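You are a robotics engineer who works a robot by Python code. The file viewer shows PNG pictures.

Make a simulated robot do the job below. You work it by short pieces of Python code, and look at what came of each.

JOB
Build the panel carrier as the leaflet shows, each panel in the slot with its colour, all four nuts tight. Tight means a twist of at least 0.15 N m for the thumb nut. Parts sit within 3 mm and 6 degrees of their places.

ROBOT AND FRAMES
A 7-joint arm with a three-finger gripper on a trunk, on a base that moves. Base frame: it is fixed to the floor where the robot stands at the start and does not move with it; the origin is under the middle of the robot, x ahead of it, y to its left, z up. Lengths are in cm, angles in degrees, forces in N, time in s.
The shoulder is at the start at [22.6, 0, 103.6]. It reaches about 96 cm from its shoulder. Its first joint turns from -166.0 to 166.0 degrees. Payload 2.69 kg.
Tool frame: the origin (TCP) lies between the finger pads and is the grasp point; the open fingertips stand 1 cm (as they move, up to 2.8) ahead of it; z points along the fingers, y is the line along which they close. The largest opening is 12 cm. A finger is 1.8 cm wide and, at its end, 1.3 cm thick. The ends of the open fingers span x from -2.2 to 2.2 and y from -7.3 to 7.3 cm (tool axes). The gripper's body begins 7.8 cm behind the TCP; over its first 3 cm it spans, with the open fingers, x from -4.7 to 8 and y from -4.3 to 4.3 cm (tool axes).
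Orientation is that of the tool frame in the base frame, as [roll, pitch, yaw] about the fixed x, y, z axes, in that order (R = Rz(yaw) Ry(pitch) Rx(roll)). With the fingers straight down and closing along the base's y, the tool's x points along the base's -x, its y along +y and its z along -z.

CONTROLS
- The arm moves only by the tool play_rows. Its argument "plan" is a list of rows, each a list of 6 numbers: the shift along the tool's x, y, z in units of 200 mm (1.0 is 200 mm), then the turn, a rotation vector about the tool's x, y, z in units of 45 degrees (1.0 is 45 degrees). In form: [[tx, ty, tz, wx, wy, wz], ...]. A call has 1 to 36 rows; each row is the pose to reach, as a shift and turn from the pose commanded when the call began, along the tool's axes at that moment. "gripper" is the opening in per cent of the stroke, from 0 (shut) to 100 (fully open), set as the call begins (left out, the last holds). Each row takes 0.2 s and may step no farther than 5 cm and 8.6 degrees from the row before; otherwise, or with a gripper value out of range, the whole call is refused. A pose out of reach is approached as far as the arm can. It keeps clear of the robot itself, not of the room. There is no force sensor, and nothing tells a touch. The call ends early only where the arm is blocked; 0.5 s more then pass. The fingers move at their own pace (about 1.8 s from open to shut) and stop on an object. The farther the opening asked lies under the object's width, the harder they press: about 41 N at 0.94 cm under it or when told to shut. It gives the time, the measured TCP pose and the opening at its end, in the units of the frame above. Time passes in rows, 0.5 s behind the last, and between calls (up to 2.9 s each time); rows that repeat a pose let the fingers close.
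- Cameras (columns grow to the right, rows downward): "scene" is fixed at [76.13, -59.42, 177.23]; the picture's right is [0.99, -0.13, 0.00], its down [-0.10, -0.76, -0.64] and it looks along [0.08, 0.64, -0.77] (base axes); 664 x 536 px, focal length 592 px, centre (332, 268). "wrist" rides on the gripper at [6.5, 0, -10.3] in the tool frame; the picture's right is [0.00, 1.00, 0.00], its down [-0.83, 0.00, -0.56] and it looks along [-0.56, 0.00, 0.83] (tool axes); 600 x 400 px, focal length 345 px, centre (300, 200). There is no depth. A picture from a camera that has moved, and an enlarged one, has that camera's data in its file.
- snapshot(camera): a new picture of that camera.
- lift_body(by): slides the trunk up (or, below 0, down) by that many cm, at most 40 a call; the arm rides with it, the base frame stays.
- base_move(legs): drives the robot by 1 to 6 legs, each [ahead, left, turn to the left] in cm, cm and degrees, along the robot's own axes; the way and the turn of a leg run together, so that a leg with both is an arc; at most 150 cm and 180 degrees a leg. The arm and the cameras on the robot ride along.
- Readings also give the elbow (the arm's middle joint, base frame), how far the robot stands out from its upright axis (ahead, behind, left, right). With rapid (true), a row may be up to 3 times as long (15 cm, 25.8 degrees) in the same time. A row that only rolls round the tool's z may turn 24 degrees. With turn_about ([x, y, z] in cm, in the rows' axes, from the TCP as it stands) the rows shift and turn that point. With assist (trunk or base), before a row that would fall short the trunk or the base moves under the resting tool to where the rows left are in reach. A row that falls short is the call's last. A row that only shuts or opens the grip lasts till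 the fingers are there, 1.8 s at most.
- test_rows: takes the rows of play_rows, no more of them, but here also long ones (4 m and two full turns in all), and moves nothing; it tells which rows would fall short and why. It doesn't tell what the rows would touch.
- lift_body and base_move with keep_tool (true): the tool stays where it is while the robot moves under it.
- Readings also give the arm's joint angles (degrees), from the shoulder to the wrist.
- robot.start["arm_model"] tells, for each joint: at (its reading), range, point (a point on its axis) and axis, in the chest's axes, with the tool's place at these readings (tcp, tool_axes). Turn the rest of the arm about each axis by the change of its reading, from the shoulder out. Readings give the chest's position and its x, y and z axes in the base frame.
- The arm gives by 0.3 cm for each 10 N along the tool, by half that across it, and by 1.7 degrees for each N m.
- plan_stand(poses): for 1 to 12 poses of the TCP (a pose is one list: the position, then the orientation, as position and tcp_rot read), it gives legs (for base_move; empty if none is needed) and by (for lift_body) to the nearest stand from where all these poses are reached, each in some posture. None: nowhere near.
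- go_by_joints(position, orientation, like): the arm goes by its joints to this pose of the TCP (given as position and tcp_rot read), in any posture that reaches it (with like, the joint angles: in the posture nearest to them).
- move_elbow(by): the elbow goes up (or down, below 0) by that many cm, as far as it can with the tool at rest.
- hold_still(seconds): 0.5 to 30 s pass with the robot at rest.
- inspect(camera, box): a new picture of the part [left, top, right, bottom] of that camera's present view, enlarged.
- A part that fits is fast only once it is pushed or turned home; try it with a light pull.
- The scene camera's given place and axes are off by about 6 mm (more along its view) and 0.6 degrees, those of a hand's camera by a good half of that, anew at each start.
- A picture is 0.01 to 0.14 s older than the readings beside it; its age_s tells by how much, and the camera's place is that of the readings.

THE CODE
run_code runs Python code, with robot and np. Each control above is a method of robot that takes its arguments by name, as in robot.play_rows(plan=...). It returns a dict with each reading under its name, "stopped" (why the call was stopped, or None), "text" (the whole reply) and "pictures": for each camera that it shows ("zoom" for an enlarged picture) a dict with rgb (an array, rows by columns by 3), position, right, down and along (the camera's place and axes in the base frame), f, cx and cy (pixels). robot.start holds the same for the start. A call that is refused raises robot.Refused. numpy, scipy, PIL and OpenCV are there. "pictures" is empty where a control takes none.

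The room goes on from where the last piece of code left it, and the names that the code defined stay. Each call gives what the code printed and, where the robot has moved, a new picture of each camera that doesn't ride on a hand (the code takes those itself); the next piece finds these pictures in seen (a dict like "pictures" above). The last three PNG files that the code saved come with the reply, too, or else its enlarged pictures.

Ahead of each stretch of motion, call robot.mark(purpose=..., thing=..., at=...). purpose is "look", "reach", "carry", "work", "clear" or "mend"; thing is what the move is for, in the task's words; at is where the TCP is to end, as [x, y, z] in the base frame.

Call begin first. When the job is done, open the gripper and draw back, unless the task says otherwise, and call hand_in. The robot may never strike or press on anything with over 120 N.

Request:
begin()

```text
The code runs in /workdir/runs/start0.
time: 0.0
position: [50.15, -15.37, 108.21]
tcp_rot: [-180.0, 0.0, -180.0]
finger_gap: 11.99
joint angles: [91.7, 104.9, -50.0, 119.5, -54.4, 114.5, -138.7]
elbow: [24.3, -34.23, 115.02]
trunk travel left (down, up): [-61.3, 0.0]
robot x, y, heading: [-0.17, -0.06, -0.1]
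stands out: [55.3, 30.6, 30.6, 41.7]
chest position: [12.73, 0.08, 103.53]
chest axes: [[1.0, 0.0, 0.0], [0.0, 1.0, 0.0], [0.0, 0.0, 1.0]]
at 0 s; pictures: scene
```

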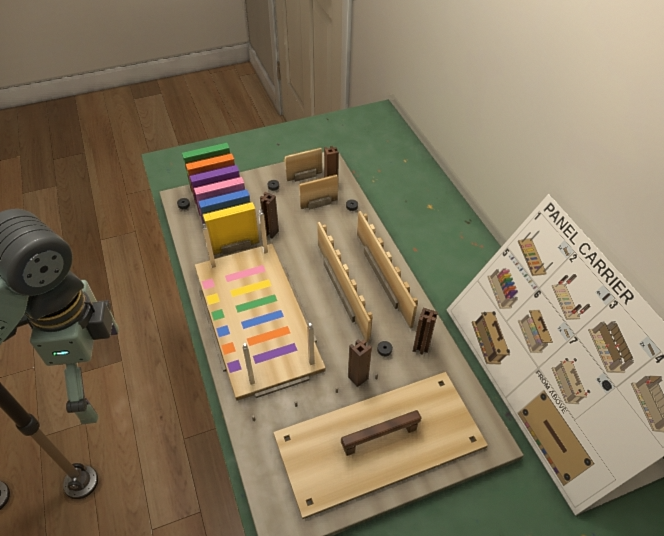

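```python
from PIL import Image
import json
s=robot.start
print({k:v for k,v in s.items() if k not in('pictures',)})
p=s['pictures']['scene']
print({k:v for k,v in p.items() if k!='rgb'})
def save(pic,name):
    Image.fromarray(pic['rgb']).save(name)
r=robot.inspect(camera='scene',box=[440,185,664,520])
save(r['pictures']['zoom'],'a.png')
print(r['pictures']['zoom']['rgb'].shape,{k:v for k,v in r['pictures']['zoom'].items() if k!='rgb'})
r=robot.inspect(camera='scene',box=[150,130,380,300])
save(r['pictures']['zoom'],'b.png')
r=robot.inspect(camera='scene',box=[190,240,450,450])
save(r['pictures']['zoom'],'c.png')
```

```text
{'stopped': None, 'text': 'time: 0.0\nposition: [50.15, -15.37, 108.21]\ntcp_rot: [-180.0, 0.0, -180.0]\nfinger_gap: 11.99\njoint angles: [91.7, 104.9, -50.0, 119.5, -54.4, 114.5, -138.7]\nelbow: [24.3, -34.23, 115.02]\ntrunk travel left (down, up): [-61.3, 0.0]\nrobot x, y, heading: [-0.17, -0.06, -0.1]\nstands out: [55.3, 30.6, 30.6, 41.7]\nchest position: [12.73, 0.08, 103.53]\nchest axes: [[1.0, 0.0, 0.0], [0.0, 1.0, 0.0], [0.0, 0.0, 1.0]]', 'time': 0.0, 'position': [50.15, -15.37, 108.21], 'tcp_rot': [-180.0, 0.0, -180.0], 'finger_gap': 11.99, 'joint angles': [91.7, 104.9, -50.0, 119.5, -54.4, 114.5, -138.7], 'elbow': [24.3, -34.23, 115.02], 'trunk travel left (down, up)': [-61.3, 0.0], 'robot x, y, heading': [-0.17, -0.06, -0.1], 'stands out': [55.3, 30.6, 30.6, 41.7], 'chest position': [12.73, 0.08, 103.53], 'chest axes': [[1.0, 0.0, 0.0], [0.0, 1.0, 0.0], [0.0, 0.0, 1.0]], 'arm_model': {'at': [91.66, 104.85, -49.98, 119.54, -54.42, 114.48, -138.72], 'range': [[-164.0, 164.0], [-66.0, 124.0], [-147.0, 147.0], [2.0, 147.0], [-164.0, 164.0], [-115.0, 115.0], [-172.0, 172.0]], 'point': [[10.0, 0.0, 10.0], [10.0, 0.0, 0.0], [9.7, -10.44, 2.77],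 [11.71, -34.28, 11.42], [20.84, -30.08, 18.06], [37.59, -15.39, 28.21], [37.59, -15.38, 21.21]], 'axis': [[0.0, 0.0, -1.0], [-0.9996, 0.029, 0.0], [-0.028, -0.9662, 0.2563], [-0.6371, 0.2149, 0.7403], [0.684, 0.6004, 0.4144], [-0.6597, 0.7515, 0.0], [0.0, 0.0, -1.0]], 'slides': [False, False, False, False, False, False, False], 'tcp': [37.59, -15.38, 4.67], 'tool_axes': [[-1.0, 0.0002, 0.0], [0.0002, 1.0, 0.0], [0.0, 0.0, -1.0]]}}
{'position': array([ 76.13, -59.42, 177.23]), 'right': array([ 0.9921, -0.1255,  0.    ]), 'down': array([-0.0961, -0.76  , -0.6428]), 'along': array([ 0.0807,  0.6377, -0.766 ]), 'f': 591.9, 'cx': 332.0, 'cy': 268.0, 'age_s': 0.127}
(536, 664, 3) {'position': array([ 76.13, -59.42, 177.23]), 'right': array([ 0.9921, -0.1255,  0.    ]), 'down': array([-0.0961, -0.76  , -0.6428]), 'along': array([ 0.0807,  0.6377, -0.766 ]), 'f': 947.0, 'cx': 132.8, 'cy': 132.8, 'age_s': 0.127}
at 0 s; pictures: a.png, b.png, c.png
```

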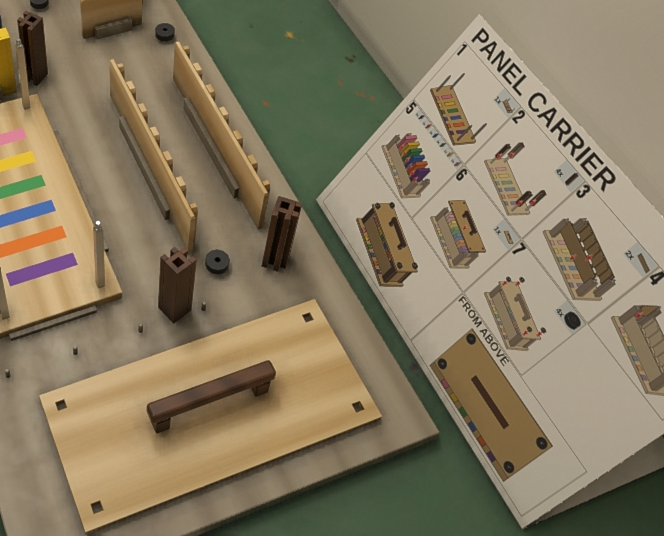

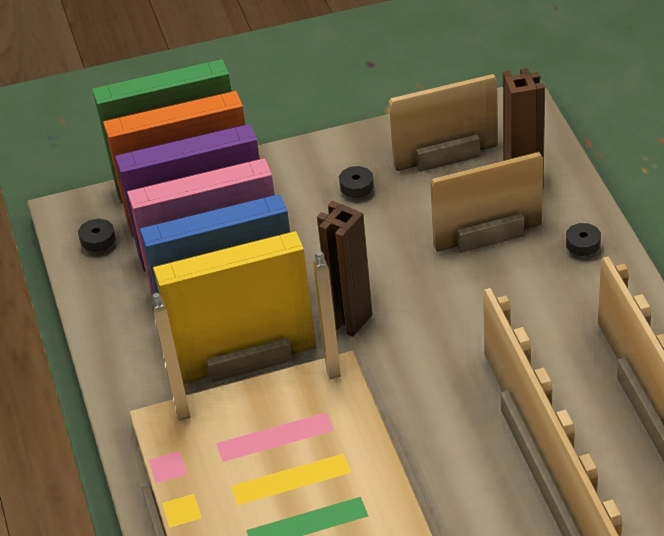

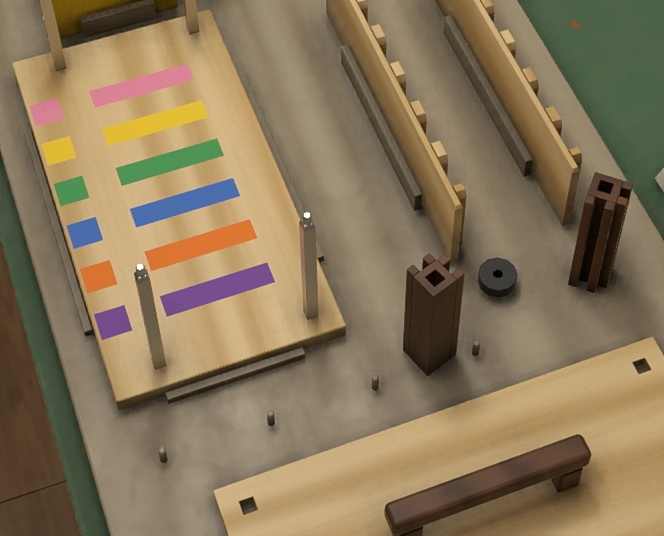

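```python
def zoom(box,name,cam='scene',scale=1):
    r=robot.inspect(camera=cam,box=box)
    z=r['pictures']['zoom']
    im=Image.fromarray(z['rgb'])
    if scale!=1: im=im.resize((int(im.width*scale),int(im.height*scale)),Image.LANCZOS)
    im.save(name)
    return z
z1=zoom([495,220,606,310],'a.png',scale=1.5)
z2=zoom([553,290,664,400],'b.png',scale=1.5)
z3=zoom([465,260,576,370],'c.png',scale=1.5)
```

```text
at 0 s; pictures: a.png, b.png, c.png
```

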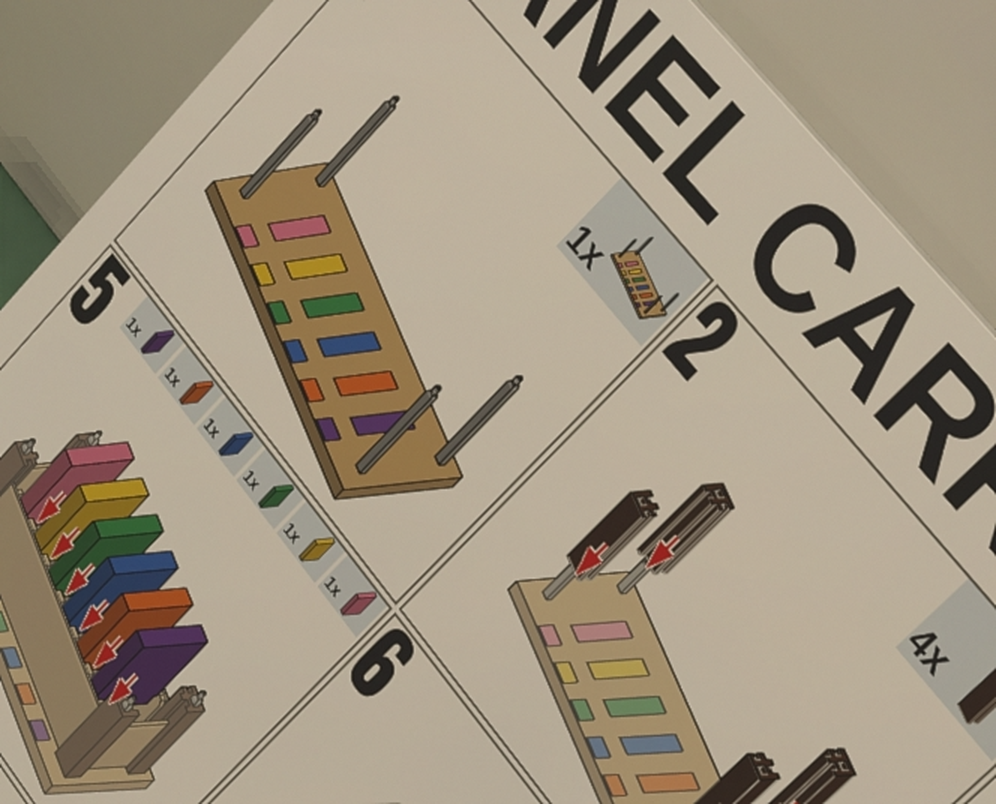

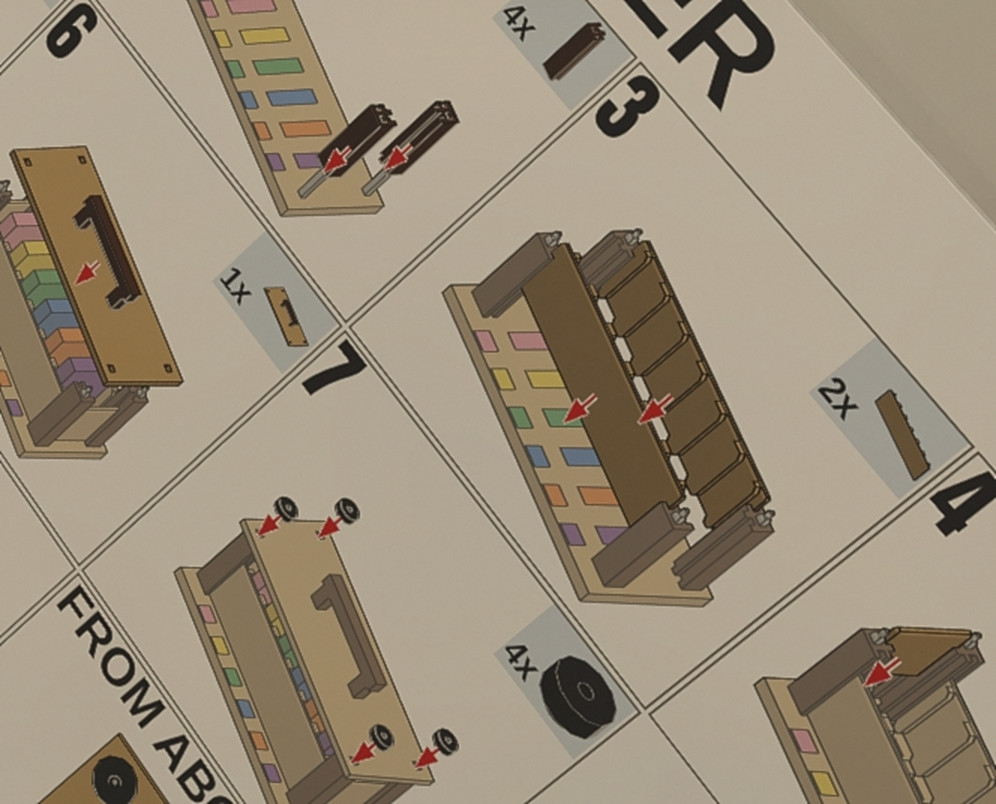

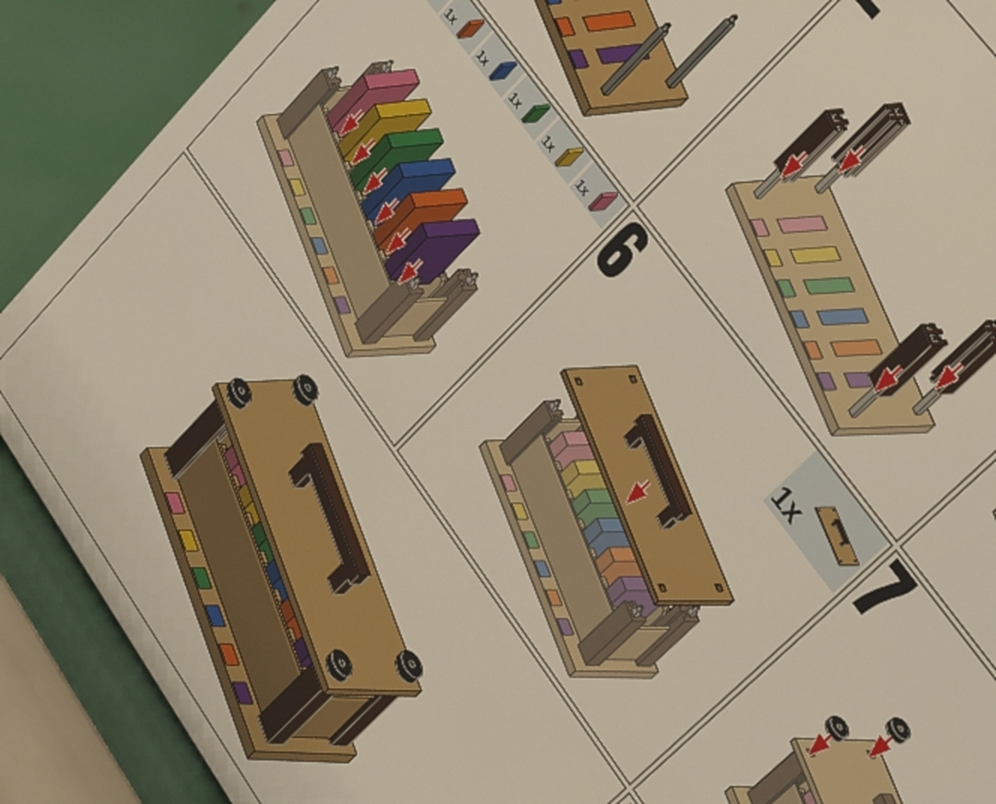

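```python
import cv2
def mosaic(box,cam='scene',S=6):
    # returns image at S x of given box
    l,t,r_,b=box
    P0=robot.snapshot(camera=cam)['pictures'][cam]
    H,W=P0['rgb'].shape[:2]
    out=np.zeros((int((b-t)*S),int((r_-l)*S),3),np.float32); wt=np.zeros(out.shape[:2],np.float32)
    tw,th=int(W/S),int(H/S)
    xs=list(range(l,max(r_-tw,l)+1,tw-6)); 
    if xs[-1]+tw<r_: xs.append(r_-tw)
    ys=list(range(t,max(b-th,t)+1,th-6))
    if ys[-1]+th<b: ys.append(b-th)
    for x in xs:
        for y in ys:
            z=robot.inspect(camera=cam,box=[x,y,min(x+tw,W),min(y+th,H)])['pictures']['zoom']
            k=z['f']/P0['f']
            # zoom px u' = k*(u-cx)+cx'   (continuous coords)
            a=S/k
            ox=S*(P0['cx']-l)-a*z['cx']; oy=S*(P0['cy']-t)-a*z['cy']
            M=np.array([[a,0,ox+0.5*a-0.5],[0,a,oy+0.5*a-0.5]])
            w=cv2.warpAffine(z['rgb'].astype(np.float32),M,(out.shape[1],out.shape[0]),flags=cv2.INTER_CUBIC)
            m=np.zeros(z['rgb'].shape[:2],np.float32); m[2:-2,2:-2]=1
            m=cv2.warpAffine(m,M,(out.shape[1],out.shape[0]),flags=cv2.INTER_NEAREST)
            out+=w*m[...,None]; wt+=m
    out=np.clip(out/np.maximum(wt,1e-6)[...,None],0,255).astype(np.uint8)
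    return dict(rgb=out,position=P0['position'],right=P0['right'],down=P0['down'],along=P0['along'],f=P0['f']*S,cx=S*(P0['cx']-l),cy=S*(P0['cy']-t))
M0=mosaic([130,110,664,536])
print(M0['rgb'].shape)
Image.fromarray(M0['rgb']).save('M0.png')
# rectify leaflet
src=np.float32([[548,194],[664+47,333+45*0],[577,515],[448,311]])
def tom(p): return [(p[0]-130)*6,(p[1]-110)*6]
```

```text
(2556, 3204, 3)
at 0 s; pictures: 042_zoom.png, 043_zoom.png, 044_zoom.png
```

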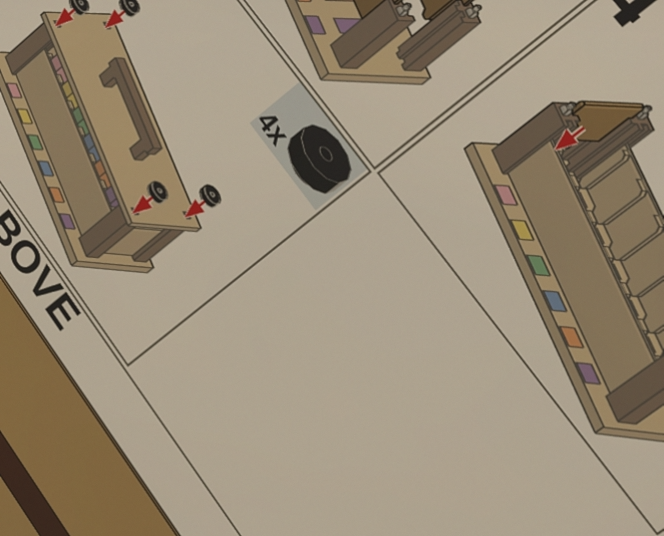

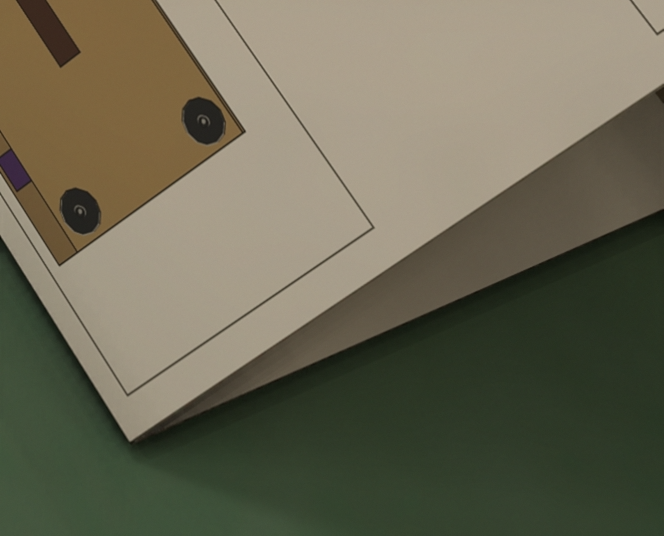

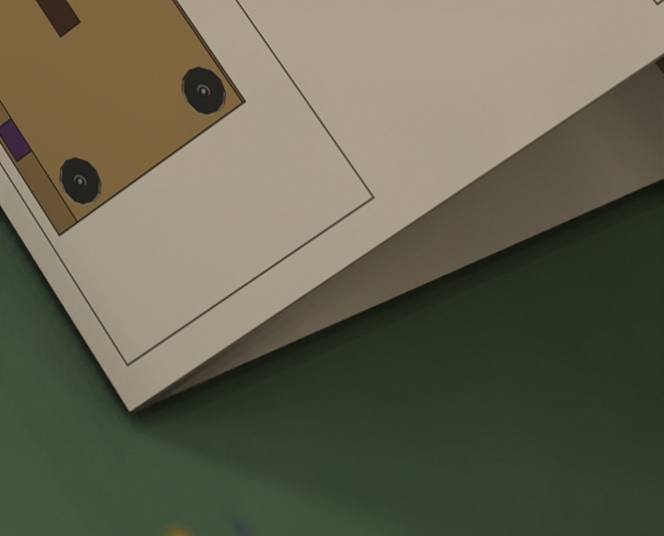

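```python
import os
print(os.getcwd(), os.listdir('.')[:60])
src=np.float32([tom([548,194]),tom([448,311]),tom([577,515]),tom([731,410])])
dst=np.float32([[0,0],[0,1100],[1600,1100],[1600,0]])
Hh=cv2.getPerspectiveTransform(src,dst)
L=cv2.warpPerspective(M0['rgb'],Hh,(1600,1100),flags=cv2.INTER_CUBIC)
Image.fromarray(L).save('a.png')
def crop(P,box,name,scale=1,grid=None):
    l,t,r,b=[int(v) for v in box]
    im=Image.fromarray(P['rgb']).crop((l,t,r,b))
    if scale!=1: im=im.resize((int(im.width*scale),int(im.height*scale)),Image.BICUBIC)
    if grid:
        from PIL import ImageDraw
        d=ImageDraw.Draw(im)
        for x in range((l//grid+1)*grid,r,grid):
            d.line([((x-l)*scale,0),((x-l)*scale,8)],fill=(255,255,0)); d.text(((x-l)*scale+2,8),str(x),fill=(255,255,0))
        for y in range((t//grid+1)*grid,b,grid):
            d.line([(0,(y-t)*scale),(8,(y-t)*scale)],fill=(255,255,0)); d.text((10,(y-t)*scale-5),str(y),fill=(255,255,0))
    im.save(name)
crop(M0,[150,150,1450,1100],'b.png',grid=100)
crop(M0,[350,900,1950,2000],'c.png',grid=100)
```

```text
/workdir/runs/start0 ['now.json', '.link', '.new', 'a.png', 'M0.png', '.mark', 'c.png', '.shown', 'printed.txt', 'pics', 'b.png']
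at 0 s; pictures: a.png, b.png, c.png
```

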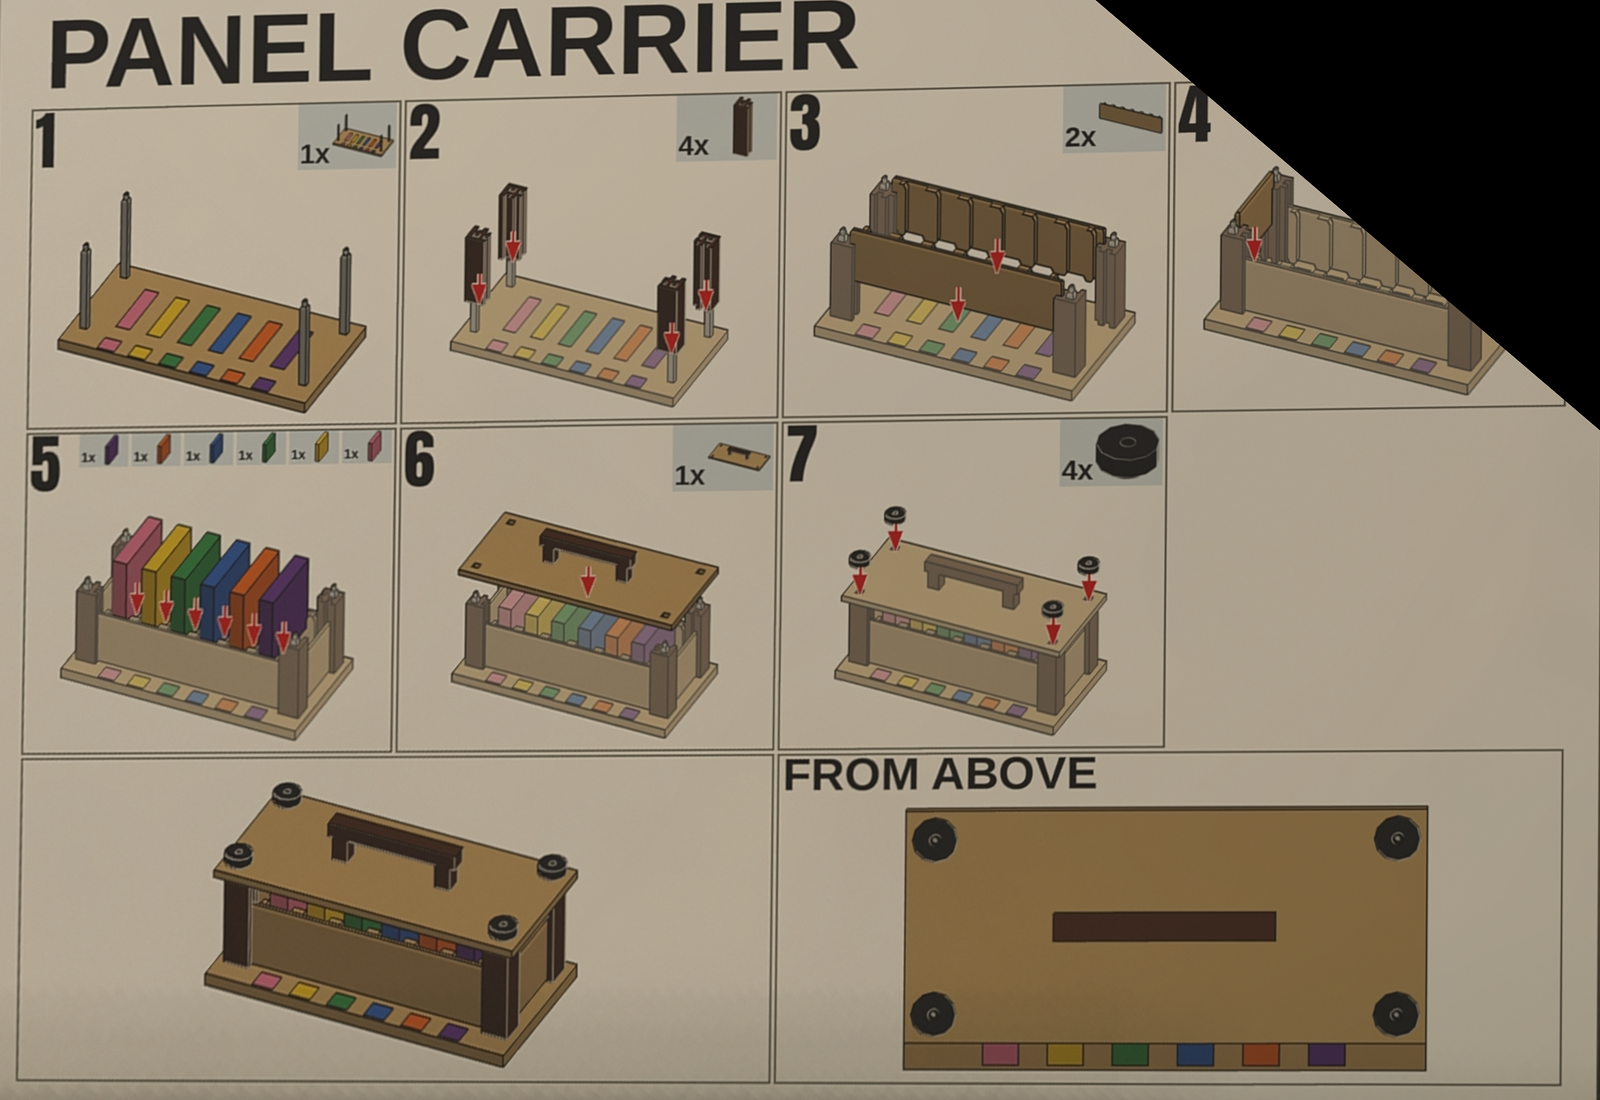

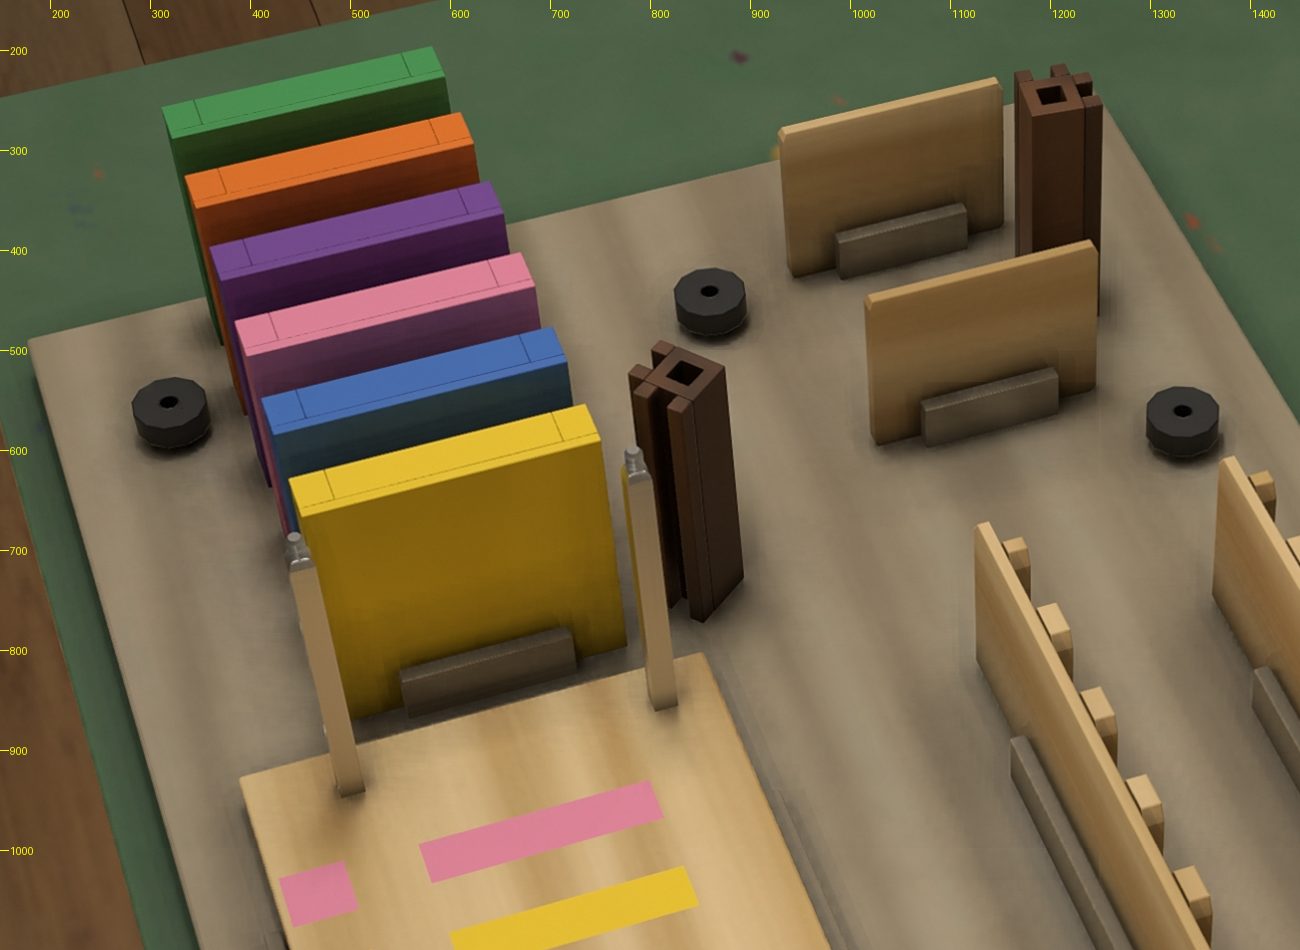

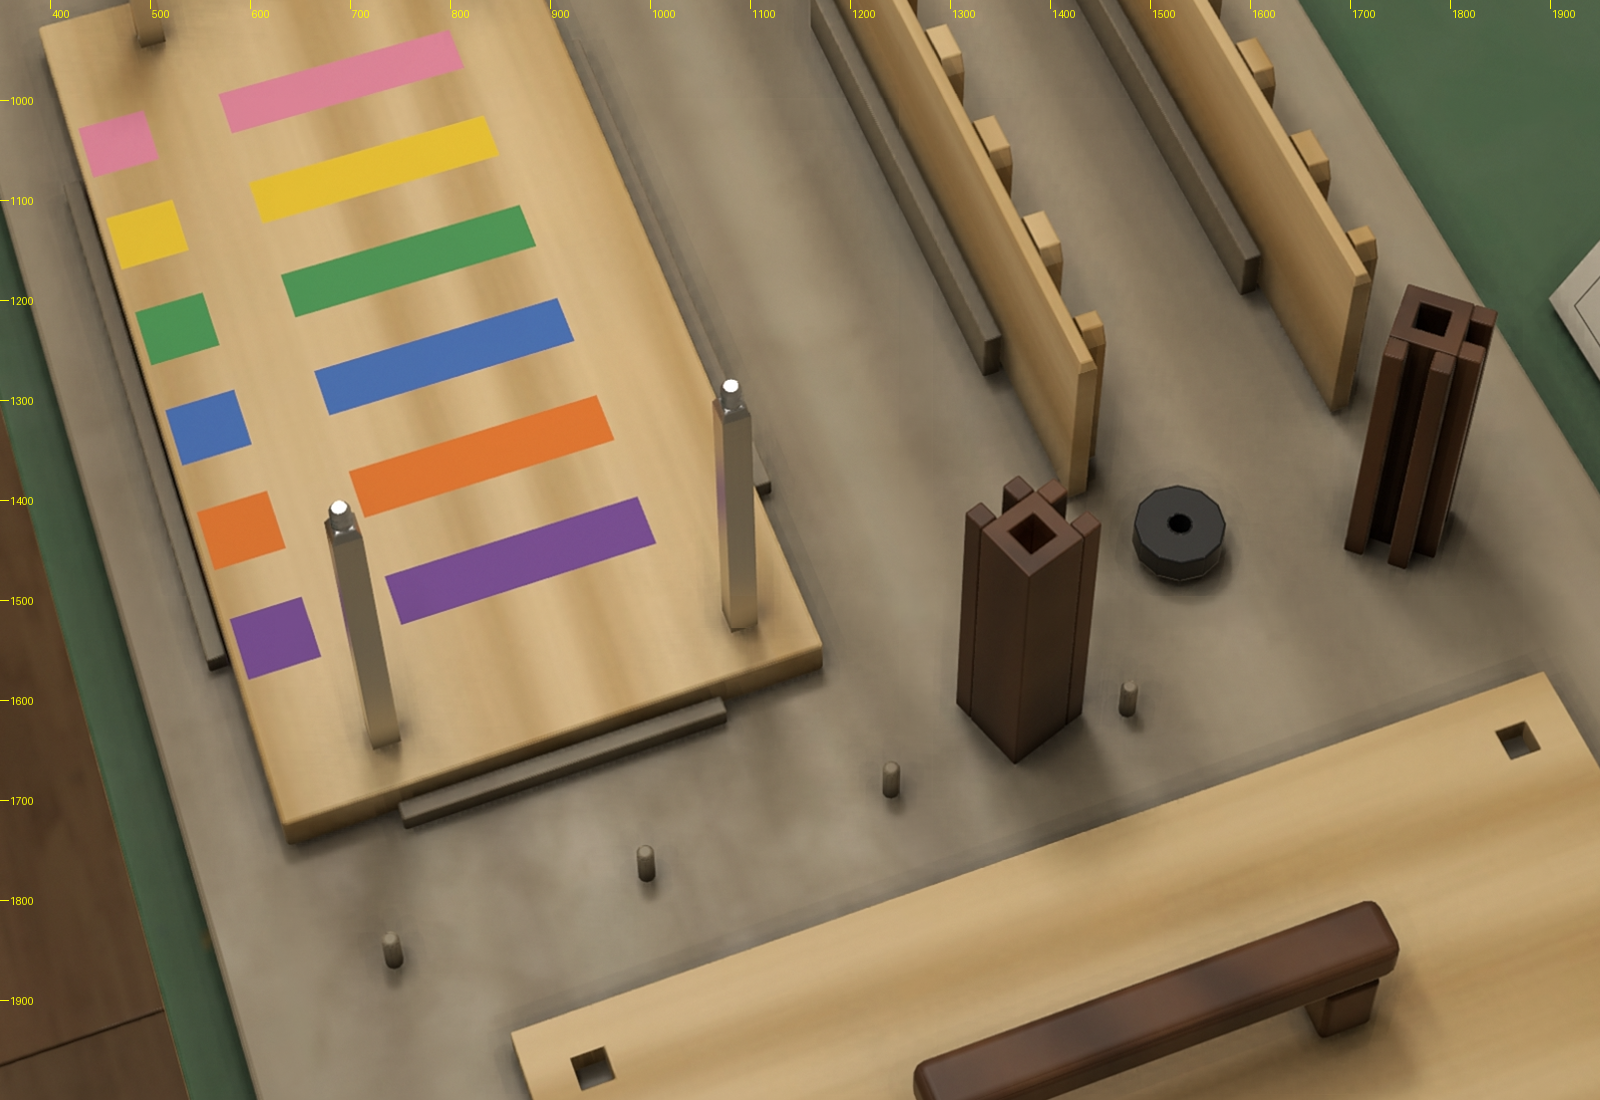

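```python
crop(M0,[700,1500,2450,2556],'a.png',grid=100,scale=0.9)
L2=cv2.warpPerspective(M0['rgb'],np.diag([2.2,2.2,1])@Hh,(3520,2420),flags=cv2.INTER_CUBIC)
Image.fromarray(L2).crop((900,300,2600,950)).save('b.png')
w=robot.snapshot(camera='wrist')['pictures']['wrist']
W0=w
print({k:v for k,v in w.items() if k!='rgb'})
Image.fromarray(w['rgb']).resize((1200,800),Image.BICUBIC).save('c.png')
```

```text
{'position': array([ 43.8 , -15.28, 118.56]), 'right': array([-0.0042,  1.    , -0.001 ]), 'down': array([0.8316, 0.0041, 0.5553]), 'along': array([ 0.5553,  0.0016, -0.8316]), 'f': 345.1, 'cx': 300.0, 'cy': 200.0, 'age_s': 0.032}
at 0 s; pictures: a.png, b.png, c.png
```

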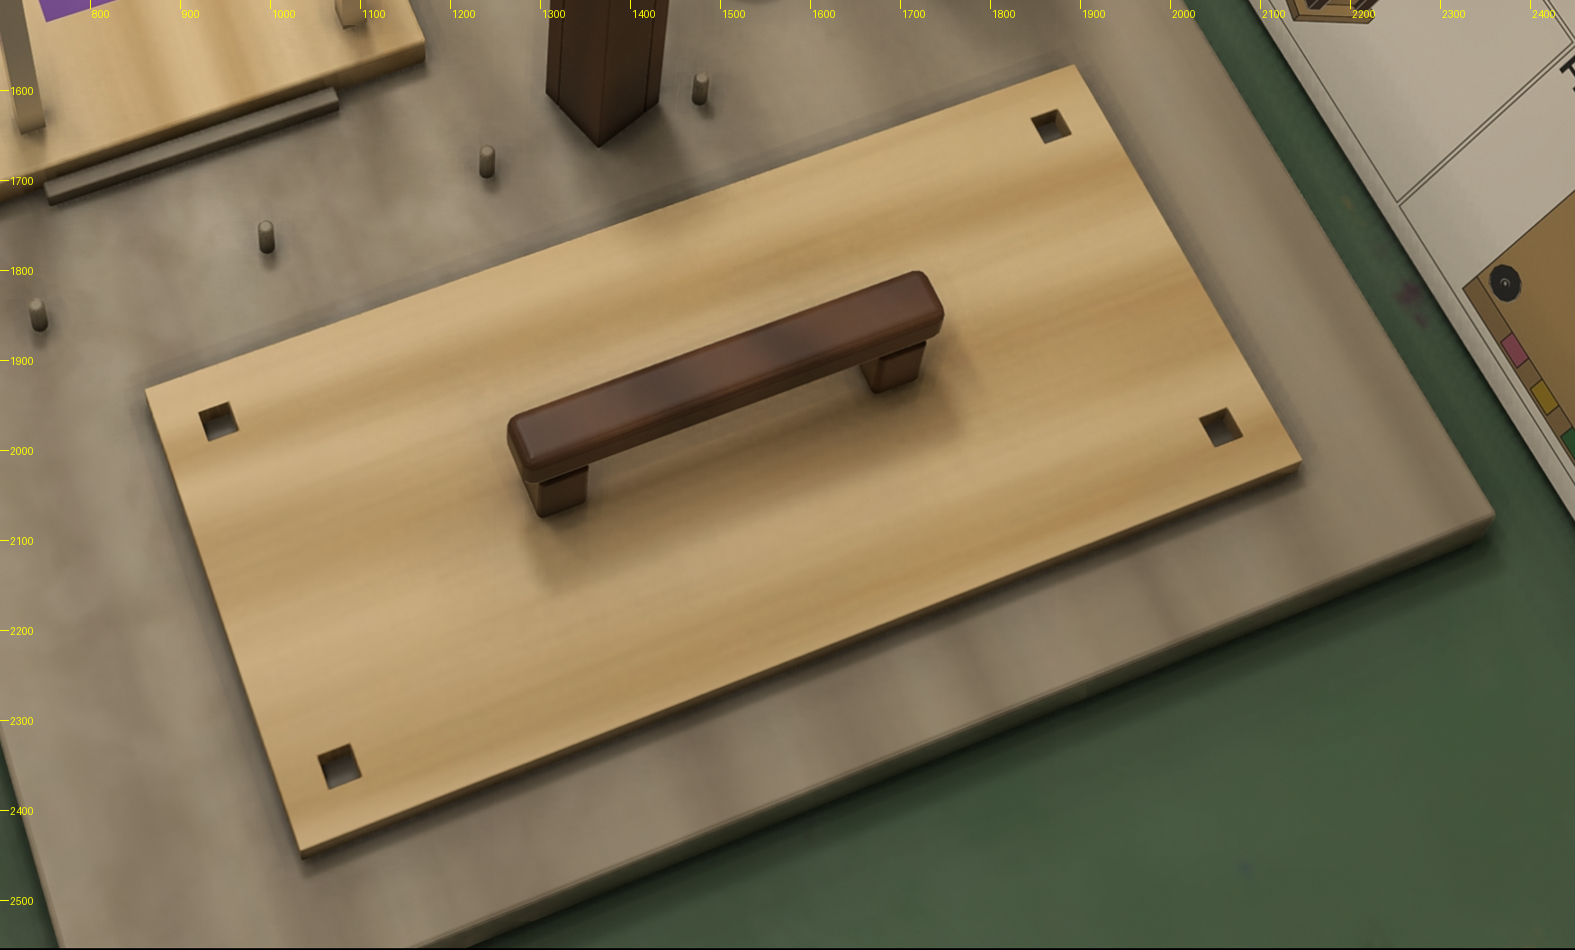

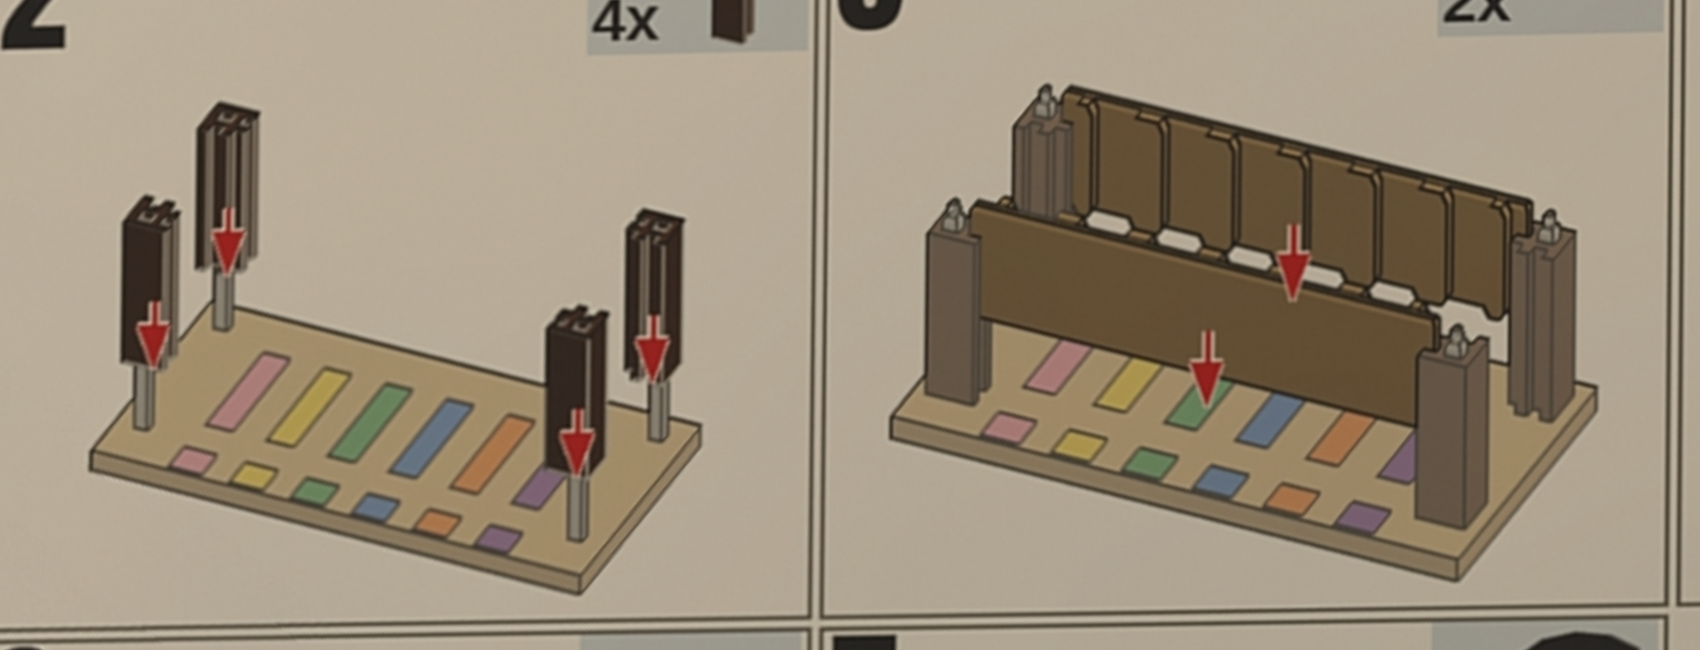

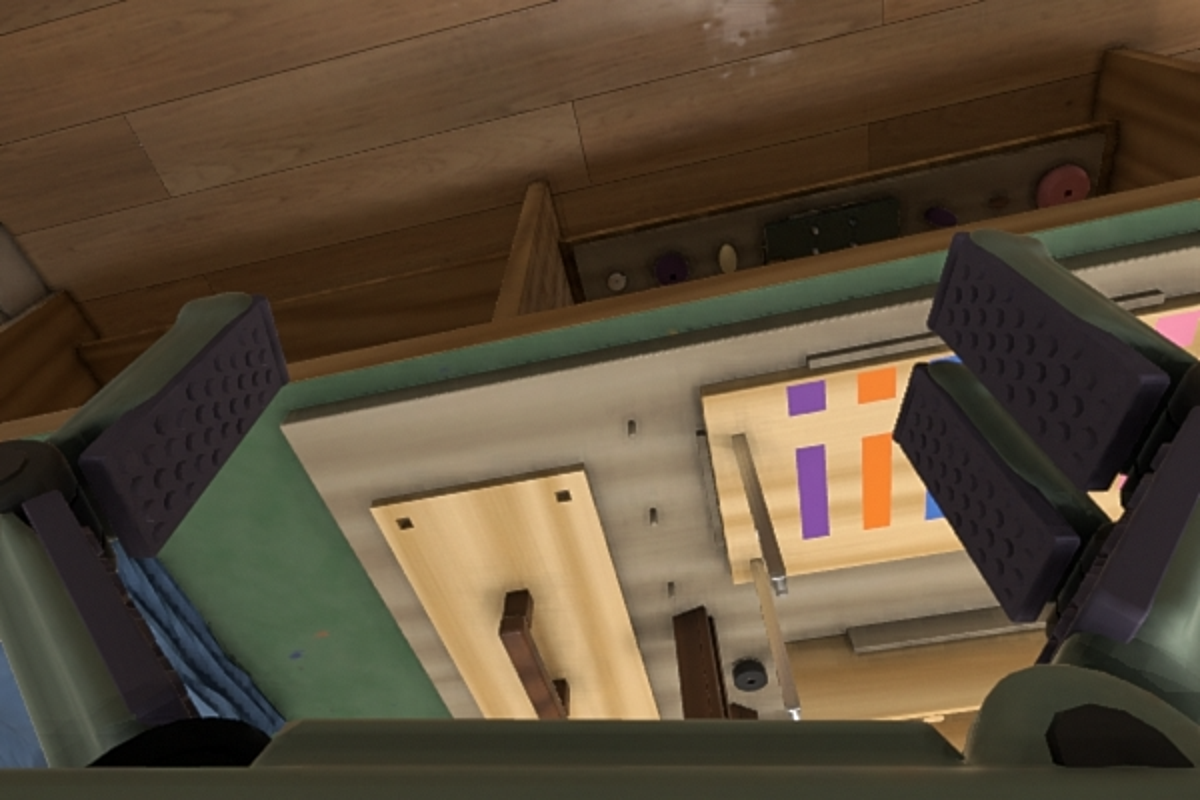

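```python
MW0=mosaic([130,130,600,370],cam='wrist',S=4)
print(MW0['rgb'].shape)
crop(MW0,[100,150,1700,960],'a.png',grid=100)
```

```text
(960, 1880, 3)
at 0 s; pictures: a.png
```

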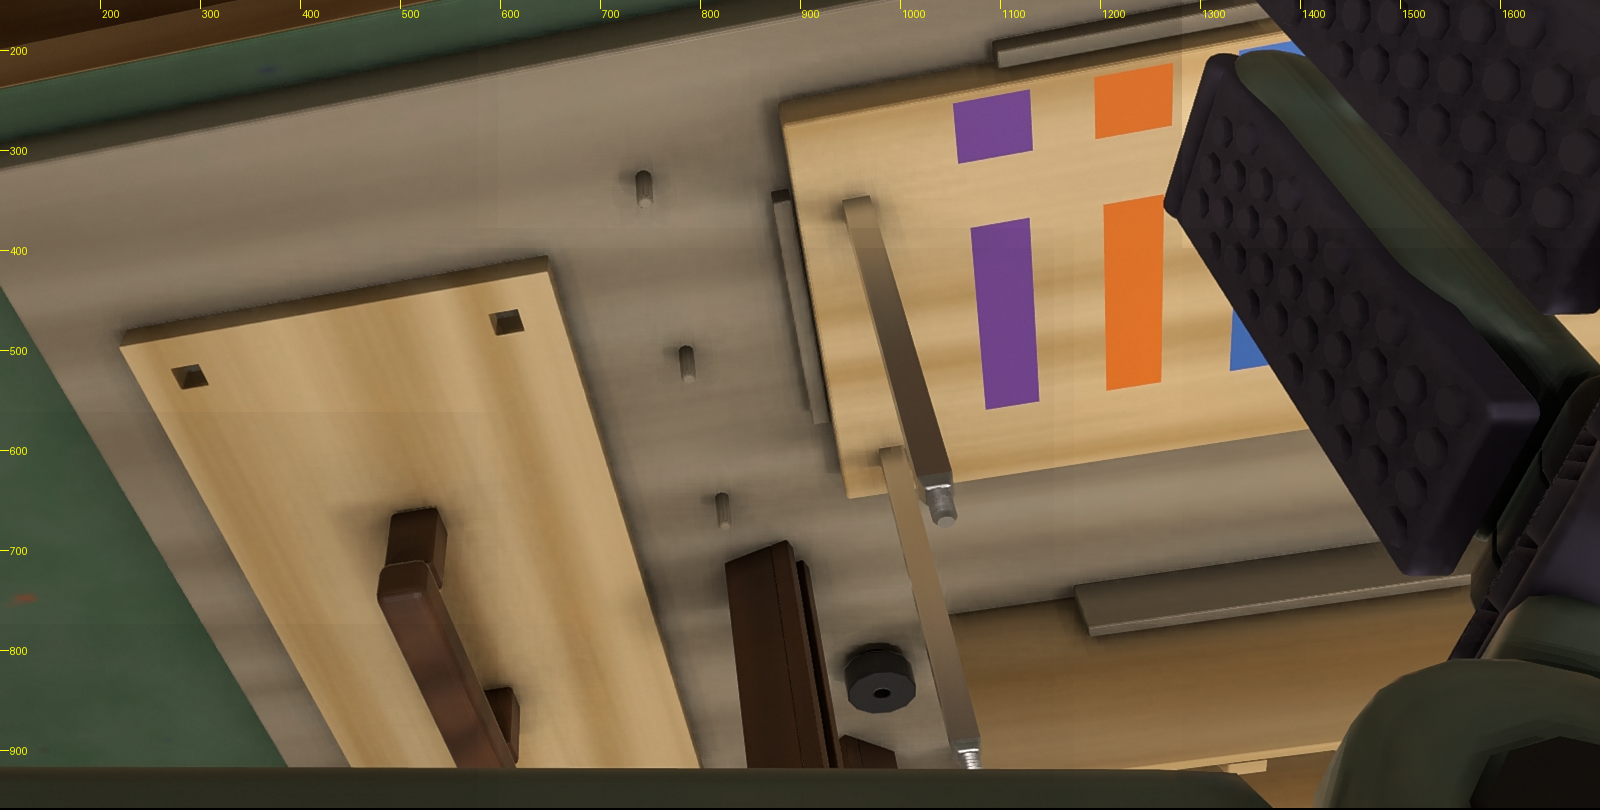

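```python
from scipy.spatial.transform import Rotation as Rot
from scipy.optimize import least_squares
np.set_printoptions(precision=3,suppress=True,linewidth=160)
def ray(P,u,v):
    d=np.array(P['along'])+np.array(P['right'])*(u-P['cx'])/P['f']+np.array(P['down'])*(v-P['cy'])/P['f']
    return np.array(P['position'],float),d/np.linalg.norm(d)
def onz(P,u,v,z):
    o,d=ray(P,u,v); return o+d*(z-o[2])/d[2]
def proj(P,X):
    X=np.asarray(X,float)-P['position']
    z=X@P['along']
    return np.stack([P['cx']+P['f']*(X@P['right'])/z,P['cy']+P['f']*(X@P['down'])/z],-1)
def tri(obs):
    A=np.zeros((3,3));b=np.zeros(3)
    for P,uv in obs:
        o,d=ray(P,*uv);N=np.eye(3)-np.outer(d,d);A+=N;b+=N@o
    X=np.linalg.solve(A,b)
    return X,[float(np.linalg.norm(np.cross(X-ray(P,*uv)[0],ray(P,*uv)[1]))) for P,uv in obs]
pairs={'pur_s1':((580,1519),(1053,253)),'pur_s2':((598,1579),(0,0)),}
pairs={
'pur_s_a':((598,1579),(1053,253)),'pur_s_b':((580,1519),(1130,239)),'pur_s_c':((652,1497),(1133,300)),'pur_s_d':((671,1556),(1058,314)),
'pur_l_a':((751,1524),(1070,378)),'pur_l_b':((735,1476),(1130,368)),'pur_l_c':((988,1396),(1139,551)),'pur_l_d':((1006,1443),(1086,559)),
'base_c1':((633,1723),(883,275)),'base_c2':((1172,1546),(949,648)),
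'lid_c1':((861,1933),(648,421)),'lid_c2':((1034,2444),(220,498)),
'lid_h1':((943,1968),(606,472)),'lid_h2':((1077,2351),(289,527)),
'rod1top':((689,1408),(1046,672)),
'nut':((1529,1423),(982,842)),
'pin1':((741,1836),(745,353)),'pin2':((995,1750),(789,528)),
}
for k,(a,b) in pairs.items():
    print(k,*tri([(M0,a),(MW0,b)]))
```

```text
pur_s_a [64.895 -4.669 85.448] [0.06673440533022112, 0.06673440533022237]
pur_s_b [64.397 -2.581 85.481] [0.06740603824419802, 0.06740603824420031]
pur_s_c [66.529 -2.072 85.428] [0.05404968514614122, 0.054049685146134244]
pur_s_d [67.037 -4.173 85.431] [0.049221875536227845, 0.04922187553622236]
pur_l_a [69.419 -3.412 85.432] [0.021734861757564457, 0.02173486175756828]
pur_l_b [69.015 -1.684 85.442] [0.03430200962845057, 0.03430200962843821]
pur_l_c [76.774  0.153 85.353] [0.04524320080224351, 0.0452432008022292]
pur_l_d [77.172 -1.552 85.324] [0.03079646462251762, 0.030796464622504533]
base_c1 [65.797 -9.396 85.256] [0.059114361450844255, 0.05911436145084362]
base_c2 [81.743 -5.606 85.149] [0.020572200234728513, 0.02057220023473083]
lid_c1 [ 71.838 -16.256  84.577] [0.059724100693890544, 0.059724100693895714]
lid_c2 [ 75.29  -30.446  84.514] [0.016240757116785208, 0.016240757116776184]
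lid_h1 [ 73.991 -17.611  84.613] [0.020134273088536953, 0.020134273088544853]
lid_h2 [ 76.581 -28.328  84.546] [0.008416786352935338, 0.008416786352913562]
rod1top [68.799 -6.831 97.213] [0.03275889377283579, 0.03275889377283752]
nut [92.972 -2.944 85.293] [0.13819779144421507, 0.1381977914442144]
pin1 [ 68.702 -13.271  85.182] [0.030495303886620275, 0.03049530388661153]
pin2 [ 75.962 -11.558  85.15 ] [0.012353449798093304, 0.012353449798078758]
at 0 s; pictures: none, as the robot has not moved
```

```python
def multi(items,name,cols=2):
    # items: (P,box,scale,grid)
    ims=[]
    for P,box,sc,g in items:
        crop(P,box,'/tmp/_t.png',scale=sc,grid=g); ims.append(Image.open('/tmp/_t.png').copy())
    w=max(i.width for i in ims);h=max(i.height for i in ims)
    rows=(len(ims)+cols-1)//cols
    out=Image.new('RGB',(w*cols,h*rows))
    for k,i in enumerate(ims): out.paste(i,((k%cols)*w,(k//cols)*h))
    out.save(name)
def bright(P,g=0.6):
    Q=dict(P);Q['rgb']=(255*(P['rgb']/255.)**g).astype(np.uint8);return Q
M0b=bright(M0)
multi([(M0b,[1300,1360,1460,1490],5,20),(M0b,[1710,1170,1870,1300],5,20),(M0b,[750,470,910,600],5,20),(M0b,[1130,190,1290,320],5,20)],'a.png')
multi([(M0b,[1290,1570,1450,1700],5,20),(M0b,[1670,1370,1830,1500],5,20),(M0b,[770,670,930,800],5,20),(M0b,[1130,380,1290,510],5,20)],'b.png')
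multi([(M0,[650,1380,730,1460],5,20),(M0,[1040,1260,1120,1340],5,20),(M0,[410,660,490,740],5,20),(M0,[745,580,825,660],5,20),
       (M0,[695,1590,775,1670],5,20),(M0,[1050,1470,1130,1550],5,20),(M0,[460,890,540,970],5,20),(M0,[775,800,855,880],5,20)],'c.png',cols=4)
```

```text
at 0 s; pictures: b.png, _t.png, c.png
```

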